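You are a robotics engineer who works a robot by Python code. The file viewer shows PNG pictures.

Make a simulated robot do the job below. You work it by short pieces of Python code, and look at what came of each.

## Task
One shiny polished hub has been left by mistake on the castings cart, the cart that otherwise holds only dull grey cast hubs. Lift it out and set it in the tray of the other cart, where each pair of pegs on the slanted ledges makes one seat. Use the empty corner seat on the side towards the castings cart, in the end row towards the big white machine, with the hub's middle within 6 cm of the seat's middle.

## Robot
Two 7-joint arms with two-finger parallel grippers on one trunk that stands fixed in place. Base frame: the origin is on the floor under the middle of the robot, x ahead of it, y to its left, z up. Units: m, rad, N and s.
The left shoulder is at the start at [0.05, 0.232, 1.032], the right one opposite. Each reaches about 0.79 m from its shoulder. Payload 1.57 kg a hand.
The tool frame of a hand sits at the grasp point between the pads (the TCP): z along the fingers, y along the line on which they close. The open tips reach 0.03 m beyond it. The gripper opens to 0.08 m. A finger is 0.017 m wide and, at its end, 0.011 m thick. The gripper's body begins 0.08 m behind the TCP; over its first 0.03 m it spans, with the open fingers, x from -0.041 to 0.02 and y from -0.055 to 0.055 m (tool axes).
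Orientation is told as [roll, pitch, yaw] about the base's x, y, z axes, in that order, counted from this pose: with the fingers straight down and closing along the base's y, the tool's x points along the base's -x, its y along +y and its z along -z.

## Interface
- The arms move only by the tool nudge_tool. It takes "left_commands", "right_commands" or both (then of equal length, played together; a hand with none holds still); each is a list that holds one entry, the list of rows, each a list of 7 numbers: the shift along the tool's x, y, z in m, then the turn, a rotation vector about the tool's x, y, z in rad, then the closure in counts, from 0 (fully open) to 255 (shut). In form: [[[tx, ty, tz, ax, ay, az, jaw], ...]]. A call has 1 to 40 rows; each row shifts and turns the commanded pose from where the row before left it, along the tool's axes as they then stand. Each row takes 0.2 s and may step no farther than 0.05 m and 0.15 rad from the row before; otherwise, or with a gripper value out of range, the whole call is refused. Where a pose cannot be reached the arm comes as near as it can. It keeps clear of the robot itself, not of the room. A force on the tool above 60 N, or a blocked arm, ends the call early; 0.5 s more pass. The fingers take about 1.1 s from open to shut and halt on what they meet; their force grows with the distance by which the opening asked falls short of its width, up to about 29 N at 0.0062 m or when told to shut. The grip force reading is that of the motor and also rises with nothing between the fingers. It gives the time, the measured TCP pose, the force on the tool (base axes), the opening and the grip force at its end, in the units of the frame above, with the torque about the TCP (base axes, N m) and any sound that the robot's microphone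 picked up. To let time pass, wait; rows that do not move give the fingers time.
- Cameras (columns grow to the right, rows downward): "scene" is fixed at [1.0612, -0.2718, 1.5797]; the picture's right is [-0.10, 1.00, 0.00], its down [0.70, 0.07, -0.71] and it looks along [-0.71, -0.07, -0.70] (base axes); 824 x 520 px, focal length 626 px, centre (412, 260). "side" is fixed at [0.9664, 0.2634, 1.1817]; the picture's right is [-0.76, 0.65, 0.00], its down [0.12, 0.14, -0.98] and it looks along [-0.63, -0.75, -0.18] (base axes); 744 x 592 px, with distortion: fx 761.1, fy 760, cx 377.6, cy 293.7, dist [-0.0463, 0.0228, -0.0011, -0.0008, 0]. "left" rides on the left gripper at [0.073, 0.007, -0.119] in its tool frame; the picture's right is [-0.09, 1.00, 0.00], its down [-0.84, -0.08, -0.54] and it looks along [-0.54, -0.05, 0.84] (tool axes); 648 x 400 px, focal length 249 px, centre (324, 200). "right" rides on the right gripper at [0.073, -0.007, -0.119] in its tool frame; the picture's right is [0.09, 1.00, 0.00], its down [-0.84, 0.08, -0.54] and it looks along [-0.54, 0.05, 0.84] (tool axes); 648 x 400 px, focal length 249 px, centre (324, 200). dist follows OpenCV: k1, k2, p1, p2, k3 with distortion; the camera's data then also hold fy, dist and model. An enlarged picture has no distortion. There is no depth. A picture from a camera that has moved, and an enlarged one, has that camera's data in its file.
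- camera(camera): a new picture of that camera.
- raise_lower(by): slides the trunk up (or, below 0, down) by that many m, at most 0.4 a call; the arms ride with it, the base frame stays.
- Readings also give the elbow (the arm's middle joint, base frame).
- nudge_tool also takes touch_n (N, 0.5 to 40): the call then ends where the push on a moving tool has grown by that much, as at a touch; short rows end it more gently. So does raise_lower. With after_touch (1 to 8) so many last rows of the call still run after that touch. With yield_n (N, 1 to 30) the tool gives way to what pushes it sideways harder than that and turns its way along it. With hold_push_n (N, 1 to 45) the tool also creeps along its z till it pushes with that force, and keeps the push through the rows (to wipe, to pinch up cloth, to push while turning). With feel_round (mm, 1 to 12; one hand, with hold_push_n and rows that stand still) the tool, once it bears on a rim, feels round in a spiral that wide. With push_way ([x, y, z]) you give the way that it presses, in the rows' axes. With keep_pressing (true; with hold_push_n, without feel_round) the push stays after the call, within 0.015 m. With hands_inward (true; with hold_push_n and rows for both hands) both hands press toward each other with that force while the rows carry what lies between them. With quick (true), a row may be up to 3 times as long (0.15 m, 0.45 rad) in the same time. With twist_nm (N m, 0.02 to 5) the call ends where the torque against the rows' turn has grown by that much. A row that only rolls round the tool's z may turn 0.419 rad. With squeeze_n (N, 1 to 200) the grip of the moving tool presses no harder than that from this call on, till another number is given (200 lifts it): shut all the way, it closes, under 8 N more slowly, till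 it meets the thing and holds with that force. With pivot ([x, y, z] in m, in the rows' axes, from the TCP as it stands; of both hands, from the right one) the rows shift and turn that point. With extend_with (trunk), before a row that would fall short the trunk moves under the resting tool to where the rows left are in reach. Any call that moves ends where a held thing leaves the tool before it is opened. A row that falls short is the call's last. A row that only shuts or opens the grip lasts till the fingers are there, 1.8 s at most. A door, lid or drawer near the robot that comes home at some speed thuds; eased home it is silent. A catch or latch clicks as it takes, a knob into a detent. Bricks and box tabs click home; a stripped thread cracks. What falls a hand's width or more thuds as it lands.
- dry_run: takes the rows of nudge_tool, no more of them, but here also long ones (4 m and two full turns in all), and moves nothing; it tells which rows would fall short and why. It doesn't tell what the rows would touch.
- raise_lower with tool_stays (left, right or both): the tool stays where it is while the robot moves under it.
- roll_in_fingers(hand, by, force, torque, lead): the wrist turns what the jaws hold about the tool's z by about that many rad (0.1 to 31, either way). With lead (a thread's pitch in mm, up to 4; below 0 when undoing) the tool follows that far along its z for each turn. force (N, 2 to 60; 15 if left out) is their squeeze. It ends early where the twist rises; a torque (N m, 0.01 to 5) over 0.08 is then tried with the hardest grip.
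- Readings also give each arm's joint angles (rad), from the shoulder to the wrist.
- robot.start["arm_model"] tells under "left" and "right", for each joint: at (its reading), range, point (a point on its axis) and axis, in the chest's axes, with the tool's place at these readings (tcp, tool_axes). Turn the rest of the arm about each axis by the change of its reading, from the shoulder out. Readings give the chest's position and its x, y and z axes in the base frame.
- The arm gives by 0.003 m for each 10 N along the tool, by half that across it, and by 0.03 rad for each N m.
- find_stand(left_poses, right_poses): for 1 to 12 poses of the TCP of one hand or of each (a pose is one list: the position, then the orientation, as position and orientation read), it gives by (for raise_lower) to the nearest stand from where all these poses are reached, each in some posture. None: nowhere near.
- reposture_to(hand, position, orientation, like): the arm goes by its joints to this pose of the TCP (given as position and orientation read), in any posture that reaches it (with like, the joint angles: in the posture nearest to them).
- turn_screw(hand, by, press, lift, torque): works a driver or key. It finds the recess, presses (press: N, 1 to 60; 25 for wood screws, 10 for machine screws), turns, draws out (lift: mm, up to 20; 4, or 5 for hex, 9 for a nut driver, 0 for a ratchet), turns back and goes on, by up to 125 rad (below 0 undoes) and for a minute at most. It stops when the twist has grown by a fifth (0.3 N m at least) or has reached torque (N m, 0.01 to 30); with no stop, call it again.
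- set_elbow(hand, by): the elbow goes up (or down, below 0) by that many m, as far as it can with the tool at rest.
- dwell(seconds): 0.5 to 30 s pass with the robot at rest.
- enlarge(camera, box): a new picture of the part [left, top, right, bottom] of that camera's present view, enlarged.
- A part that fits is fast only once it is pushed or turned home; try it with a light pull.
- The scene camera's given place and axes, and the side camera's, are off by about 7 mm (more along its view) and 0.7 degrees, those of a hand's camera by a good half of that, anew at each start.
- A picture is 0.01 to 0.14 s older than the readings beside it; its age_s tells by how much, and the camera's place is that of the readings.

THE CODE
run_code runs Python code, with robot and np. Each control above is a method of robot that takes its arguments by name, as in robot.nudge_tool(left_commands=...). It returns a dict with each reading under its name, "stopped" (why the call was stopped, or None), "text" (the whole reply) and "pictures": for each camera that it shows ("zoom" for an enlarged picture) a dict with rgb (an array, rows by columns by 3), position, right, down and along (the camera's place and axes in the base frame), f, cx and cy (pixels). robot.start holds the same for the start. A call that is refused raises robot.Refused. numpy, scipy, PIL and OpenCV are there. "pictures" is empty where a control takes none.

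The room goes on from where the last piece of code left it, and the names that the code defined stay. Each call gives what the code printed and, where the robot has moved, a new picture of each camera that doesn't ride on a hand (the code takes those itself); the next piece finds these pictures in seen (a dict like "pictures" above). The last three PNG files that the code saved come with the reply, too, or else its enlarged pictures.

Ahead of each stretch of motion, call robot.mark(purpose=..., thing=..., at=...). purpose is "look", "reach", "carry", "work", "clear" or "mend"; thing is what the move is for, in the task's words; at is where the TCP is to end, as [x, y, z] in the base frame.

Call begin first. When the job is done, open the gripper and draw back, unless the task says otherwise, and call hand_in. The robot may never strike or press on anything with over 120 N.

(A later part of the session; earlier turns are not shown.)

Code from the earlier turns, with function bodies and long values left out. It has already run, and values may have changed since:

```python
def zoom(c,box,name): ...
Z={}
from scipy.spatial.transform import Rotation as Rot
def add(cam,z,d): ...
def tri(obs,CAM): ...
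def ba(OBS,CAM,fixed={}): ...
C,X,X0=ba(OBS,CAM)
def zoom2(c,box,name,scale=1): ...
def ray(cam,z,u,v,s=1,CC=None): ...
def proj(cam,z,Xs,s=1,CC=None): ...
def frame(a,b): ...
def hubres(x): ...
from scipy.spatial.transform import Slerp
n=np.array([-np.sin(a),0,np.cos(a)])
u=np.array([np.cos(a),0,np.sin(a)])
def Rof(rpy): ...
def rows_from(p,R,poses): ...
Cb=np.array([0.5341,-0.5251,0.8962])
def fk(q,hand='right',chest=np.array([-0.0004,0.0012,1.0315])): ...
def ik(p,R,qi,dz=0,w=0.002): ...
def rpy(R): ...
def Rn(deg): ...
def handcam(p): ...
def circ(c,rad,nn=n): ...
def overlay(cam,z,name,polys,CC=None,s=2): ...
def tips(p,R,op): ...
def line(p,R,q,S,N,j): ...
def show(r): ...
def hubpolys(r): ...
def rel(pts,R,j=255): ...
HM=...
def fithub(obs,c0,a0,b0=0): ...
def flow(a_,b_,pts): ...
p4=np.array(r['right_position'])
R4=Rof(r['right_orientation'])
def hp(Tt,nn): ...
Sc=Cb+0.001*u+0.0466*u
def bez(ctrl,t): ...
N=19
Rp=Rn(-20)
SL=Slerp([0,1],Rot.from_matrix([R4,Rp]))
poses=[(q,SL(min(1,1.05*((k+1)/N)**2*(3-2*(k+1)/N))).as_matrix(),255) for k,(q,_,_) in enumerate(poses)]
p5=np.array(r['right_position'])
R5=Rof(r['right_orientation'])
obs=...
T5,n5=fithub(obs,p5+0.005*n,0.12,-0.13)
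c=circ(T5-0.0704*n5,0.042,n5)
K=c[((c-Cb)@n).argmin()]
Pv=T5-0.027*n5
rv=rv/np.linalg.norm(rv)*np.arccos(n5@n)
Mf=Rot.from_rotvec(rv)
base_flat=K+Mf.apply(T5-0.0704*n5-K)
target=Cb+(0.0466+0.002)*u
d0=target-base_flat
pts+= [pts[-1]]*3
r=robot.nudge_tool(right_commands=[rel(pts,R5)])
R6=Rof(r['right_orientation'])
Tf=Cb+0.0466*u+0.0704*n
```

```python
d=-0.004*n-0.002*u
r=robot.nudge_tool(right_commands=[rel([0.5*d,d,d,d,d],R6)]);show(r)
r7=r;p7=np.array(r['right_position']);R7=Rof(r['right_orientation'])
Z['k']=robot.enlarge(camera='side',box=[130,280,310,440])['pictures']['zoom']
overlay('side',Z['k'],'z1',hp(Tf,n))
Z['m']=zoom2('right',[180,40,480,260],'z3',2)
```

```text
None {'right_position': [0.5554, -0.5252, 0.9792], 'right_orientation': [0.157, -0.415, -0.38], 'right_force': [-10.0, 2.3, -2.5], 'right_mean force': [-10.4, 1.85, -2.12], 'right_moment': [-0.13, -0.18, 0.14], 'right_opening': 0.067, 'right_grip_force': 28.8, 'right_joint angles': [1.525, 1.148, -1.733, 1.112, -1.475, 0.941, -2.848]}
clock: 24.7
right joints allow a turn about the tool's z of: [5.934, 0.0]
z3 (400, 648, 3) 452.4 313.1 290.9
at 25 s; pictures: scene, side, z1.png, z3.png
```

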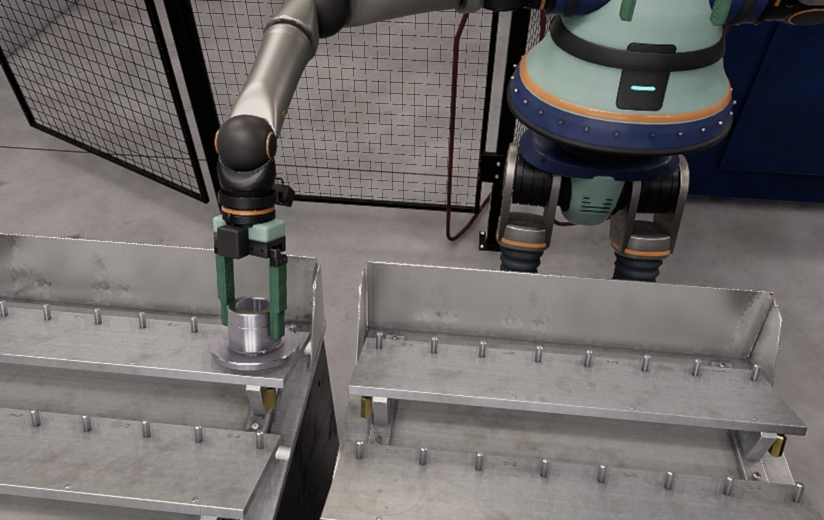

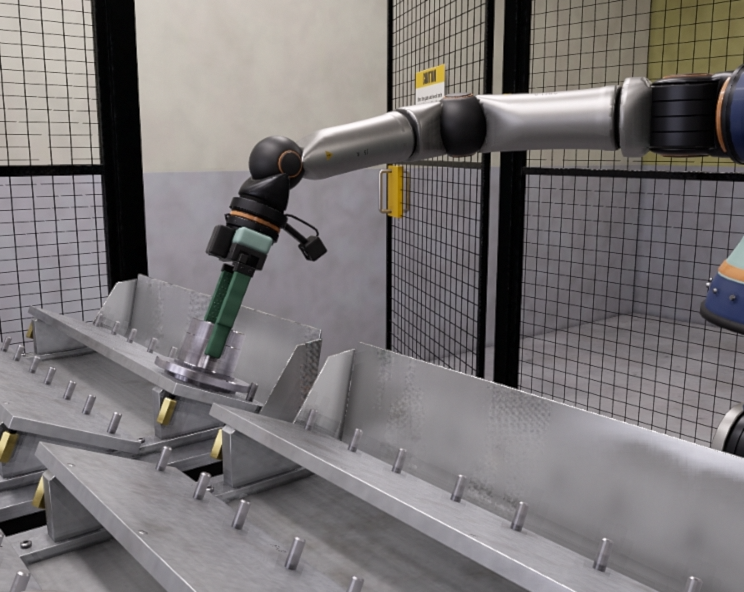

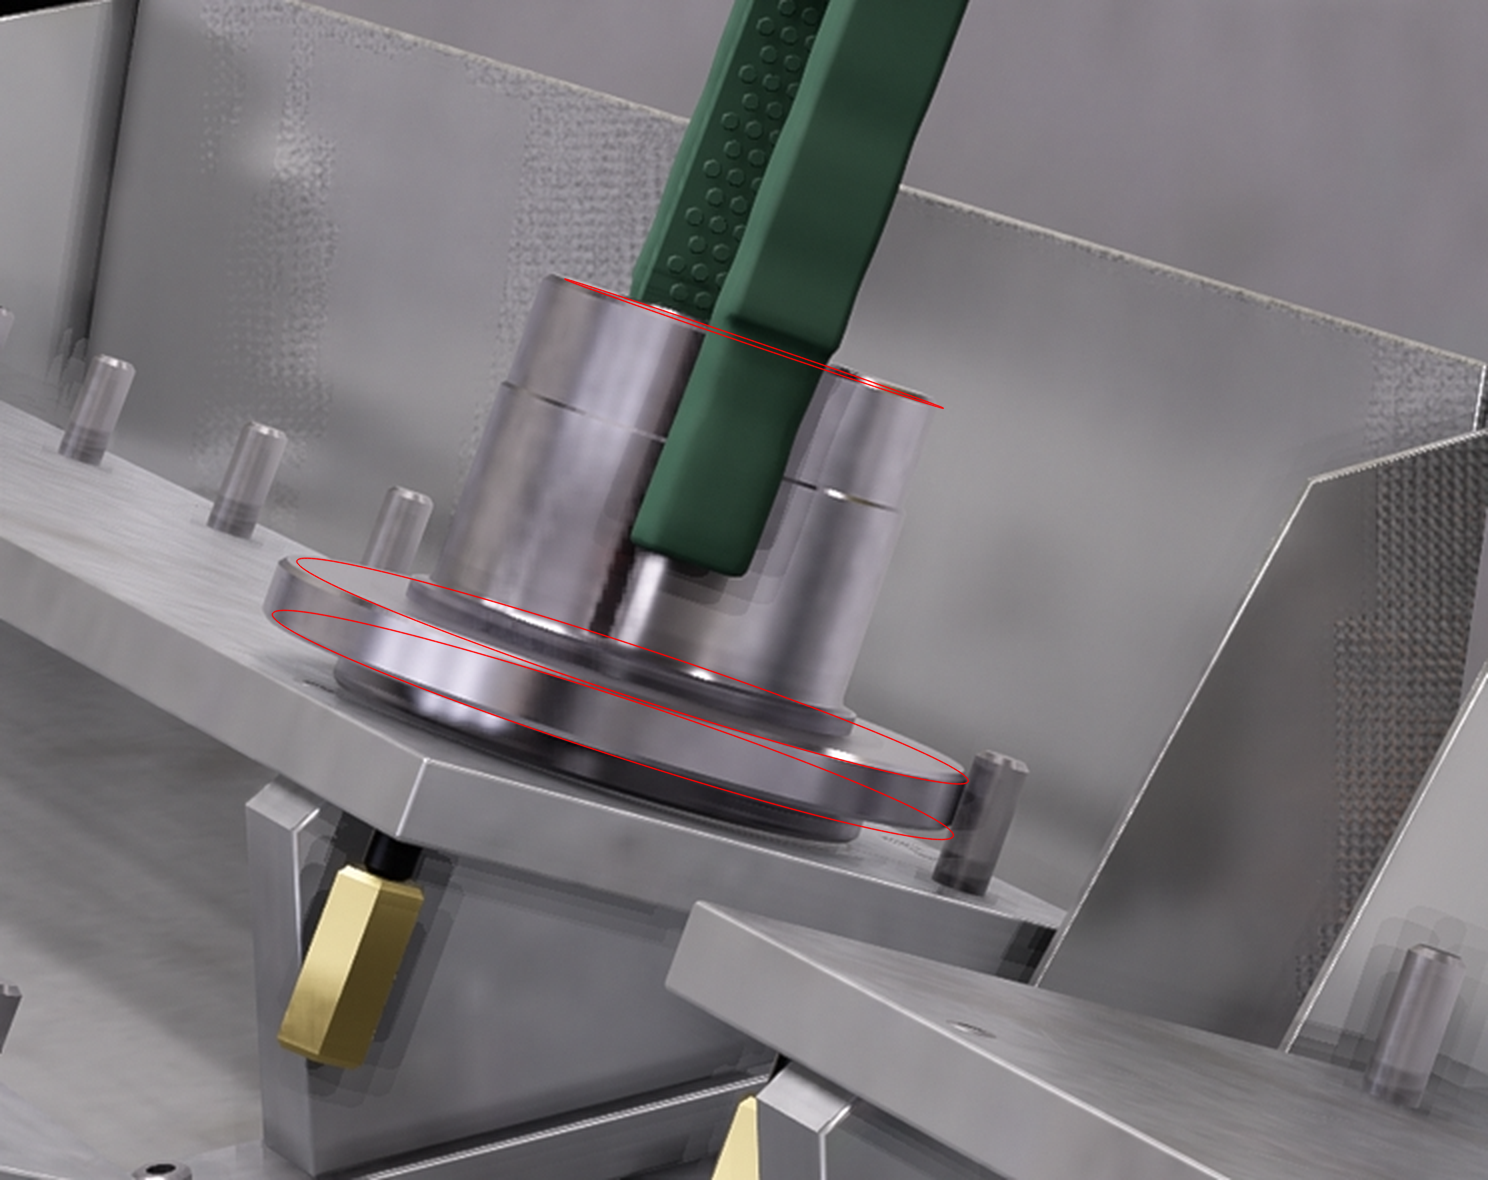

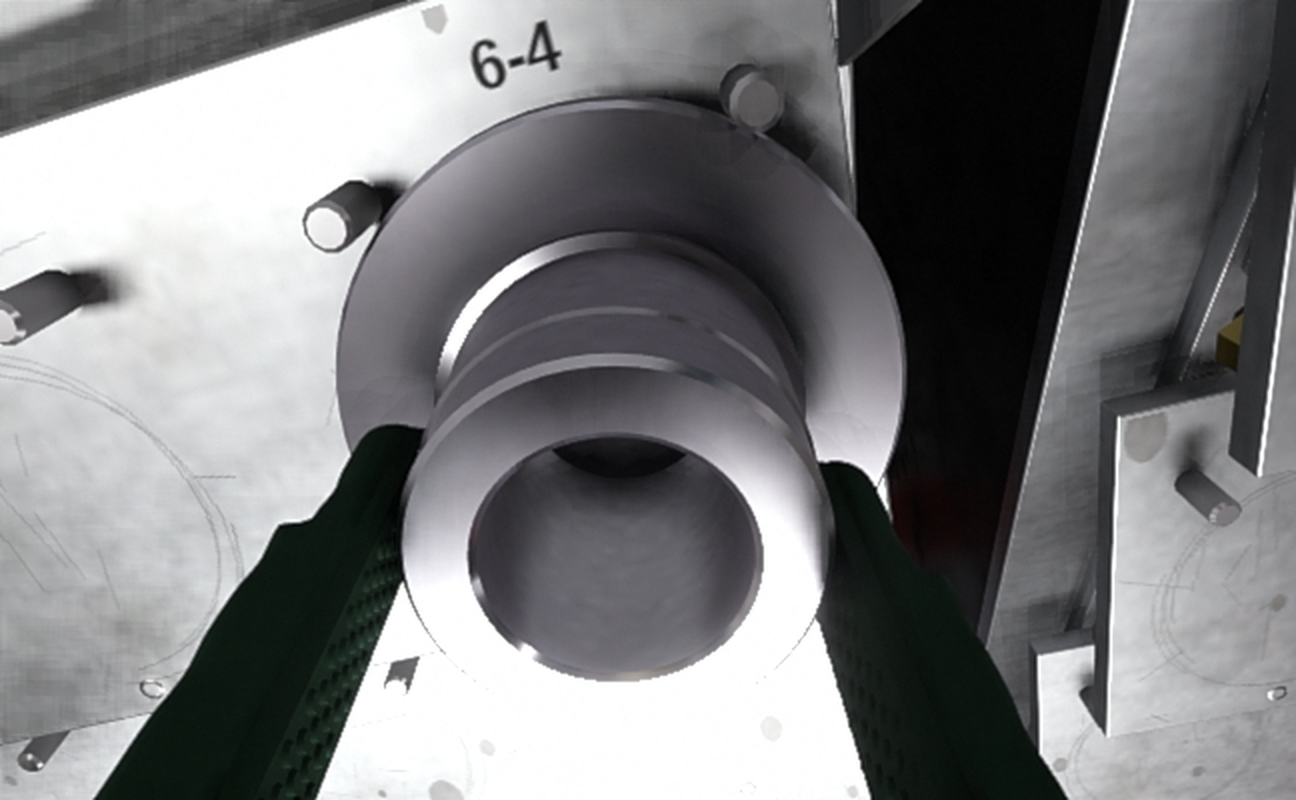

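```python
out=p7+0.14*n
robot.mark(purpose='clear',thing='shiny polished hub',at=[float(v) for v in out])
rows=[[0,0,0,0,0,0,0]]+rows_from(p7,R7,line(p7,R7,out,R7,8,0))
r=robot.nudge_tool(right_commands=[rows]);show(r)
Z['k']=robot.enlarge(camera='side',box=[130,280,310,440])['pictures']['zoom']
Z['j']=robot.enlarge(camera='scene',box=[170,250,350,410])['pictures']['zoom']
overlay('side',Z['k'],'z1',hp(Tf,n),s=1);overlay('scene',Z['j'],'z2',hp(Tf,n),s=1)
Z['m']=zoom2('right',[200,20,460,200],'z3',2)
```

```text
None {'right_position': [0.5024, -0.5268, 1.0999], 'right_orientation': [0.156, -0.412, -0.381], 'right_force': [-0.1, -0.4, -0.9], 'right_moment': [0.0, 0.01, -0.02], 'right_opening': 0.08, 'right_grip_force': 0.1, 'right_joint angles': [1.761, 1.36, -1.609, 1.393, -1.574, 1.285, -2.759]}
clock: 29.1
right joints allow a turn about the tool's z of: [5.76, -0.175]
z3 (400, 648, 3) 553.0 310.7 400.0
at 29 s; pictures: scene, side, z1.png, z2.png, z3.png
```

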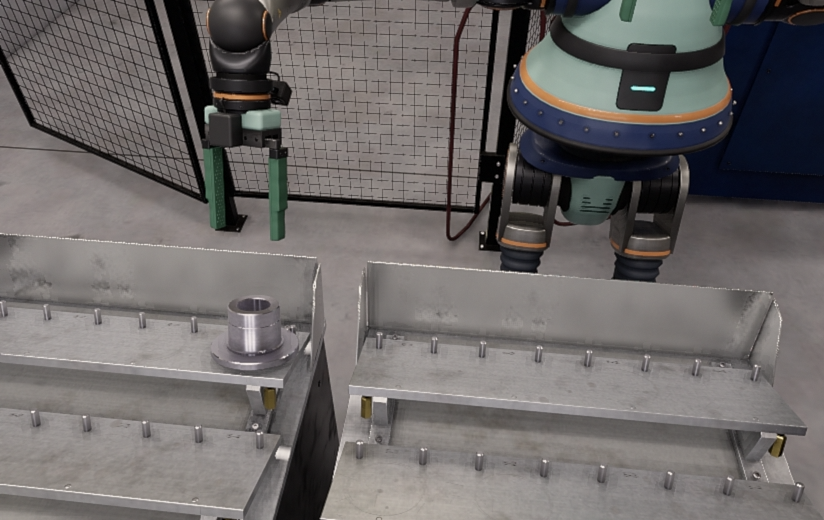

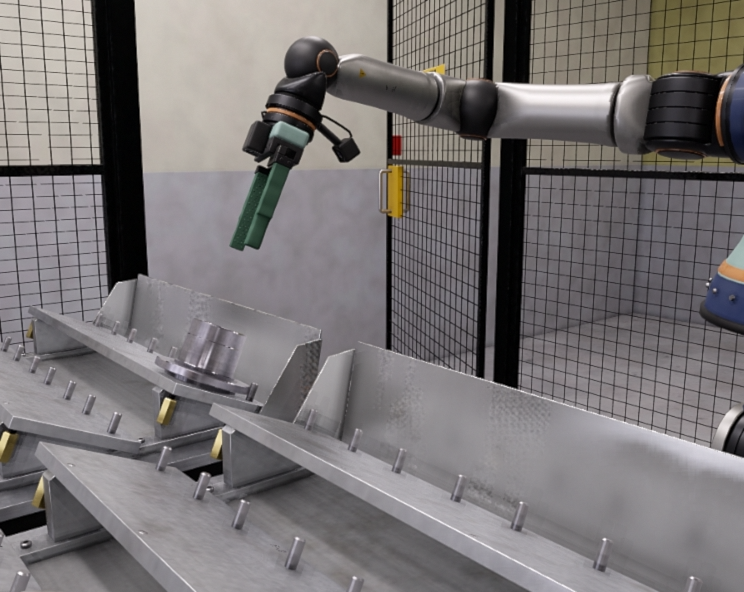

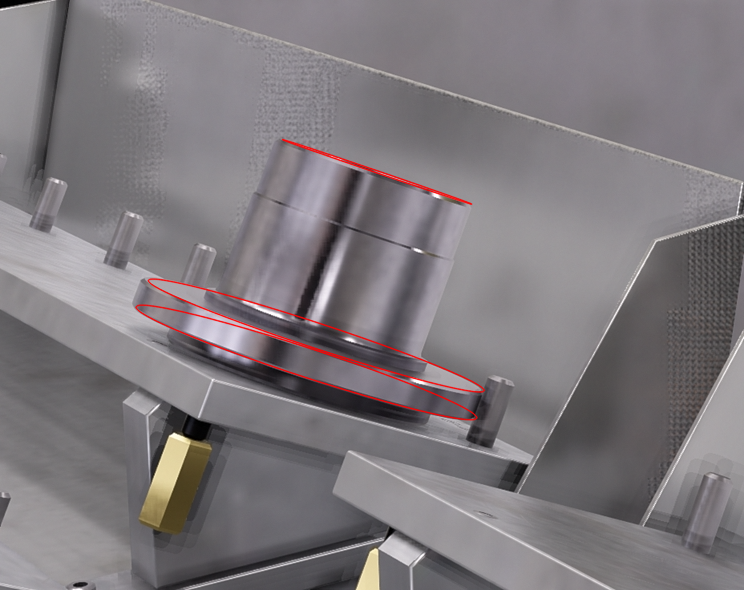

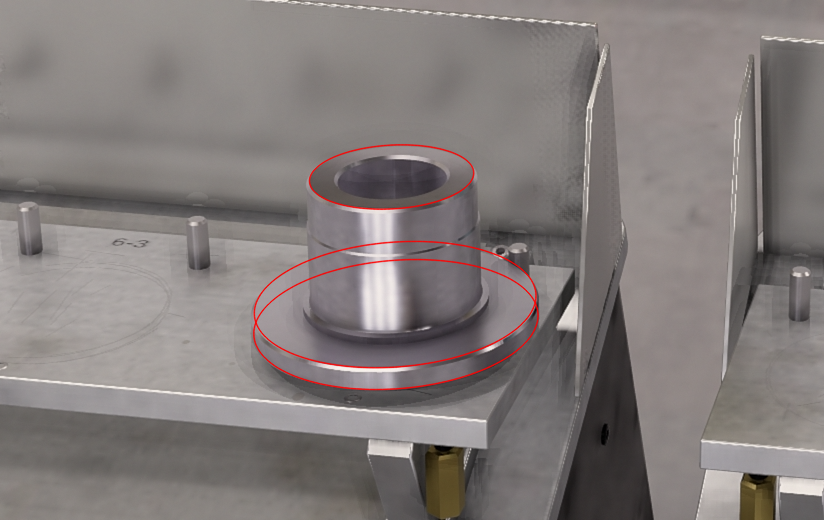

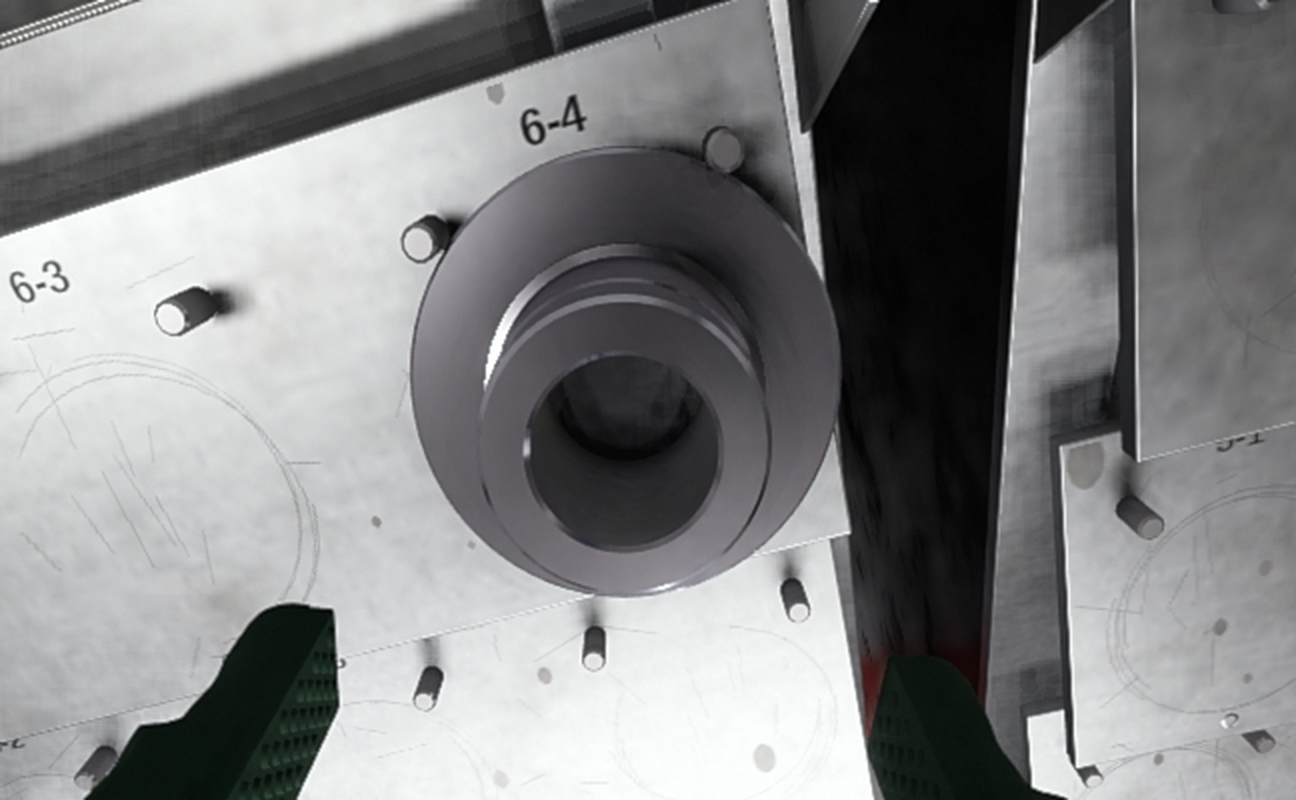

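Request:
hand_in()

```text
Handed in.
```

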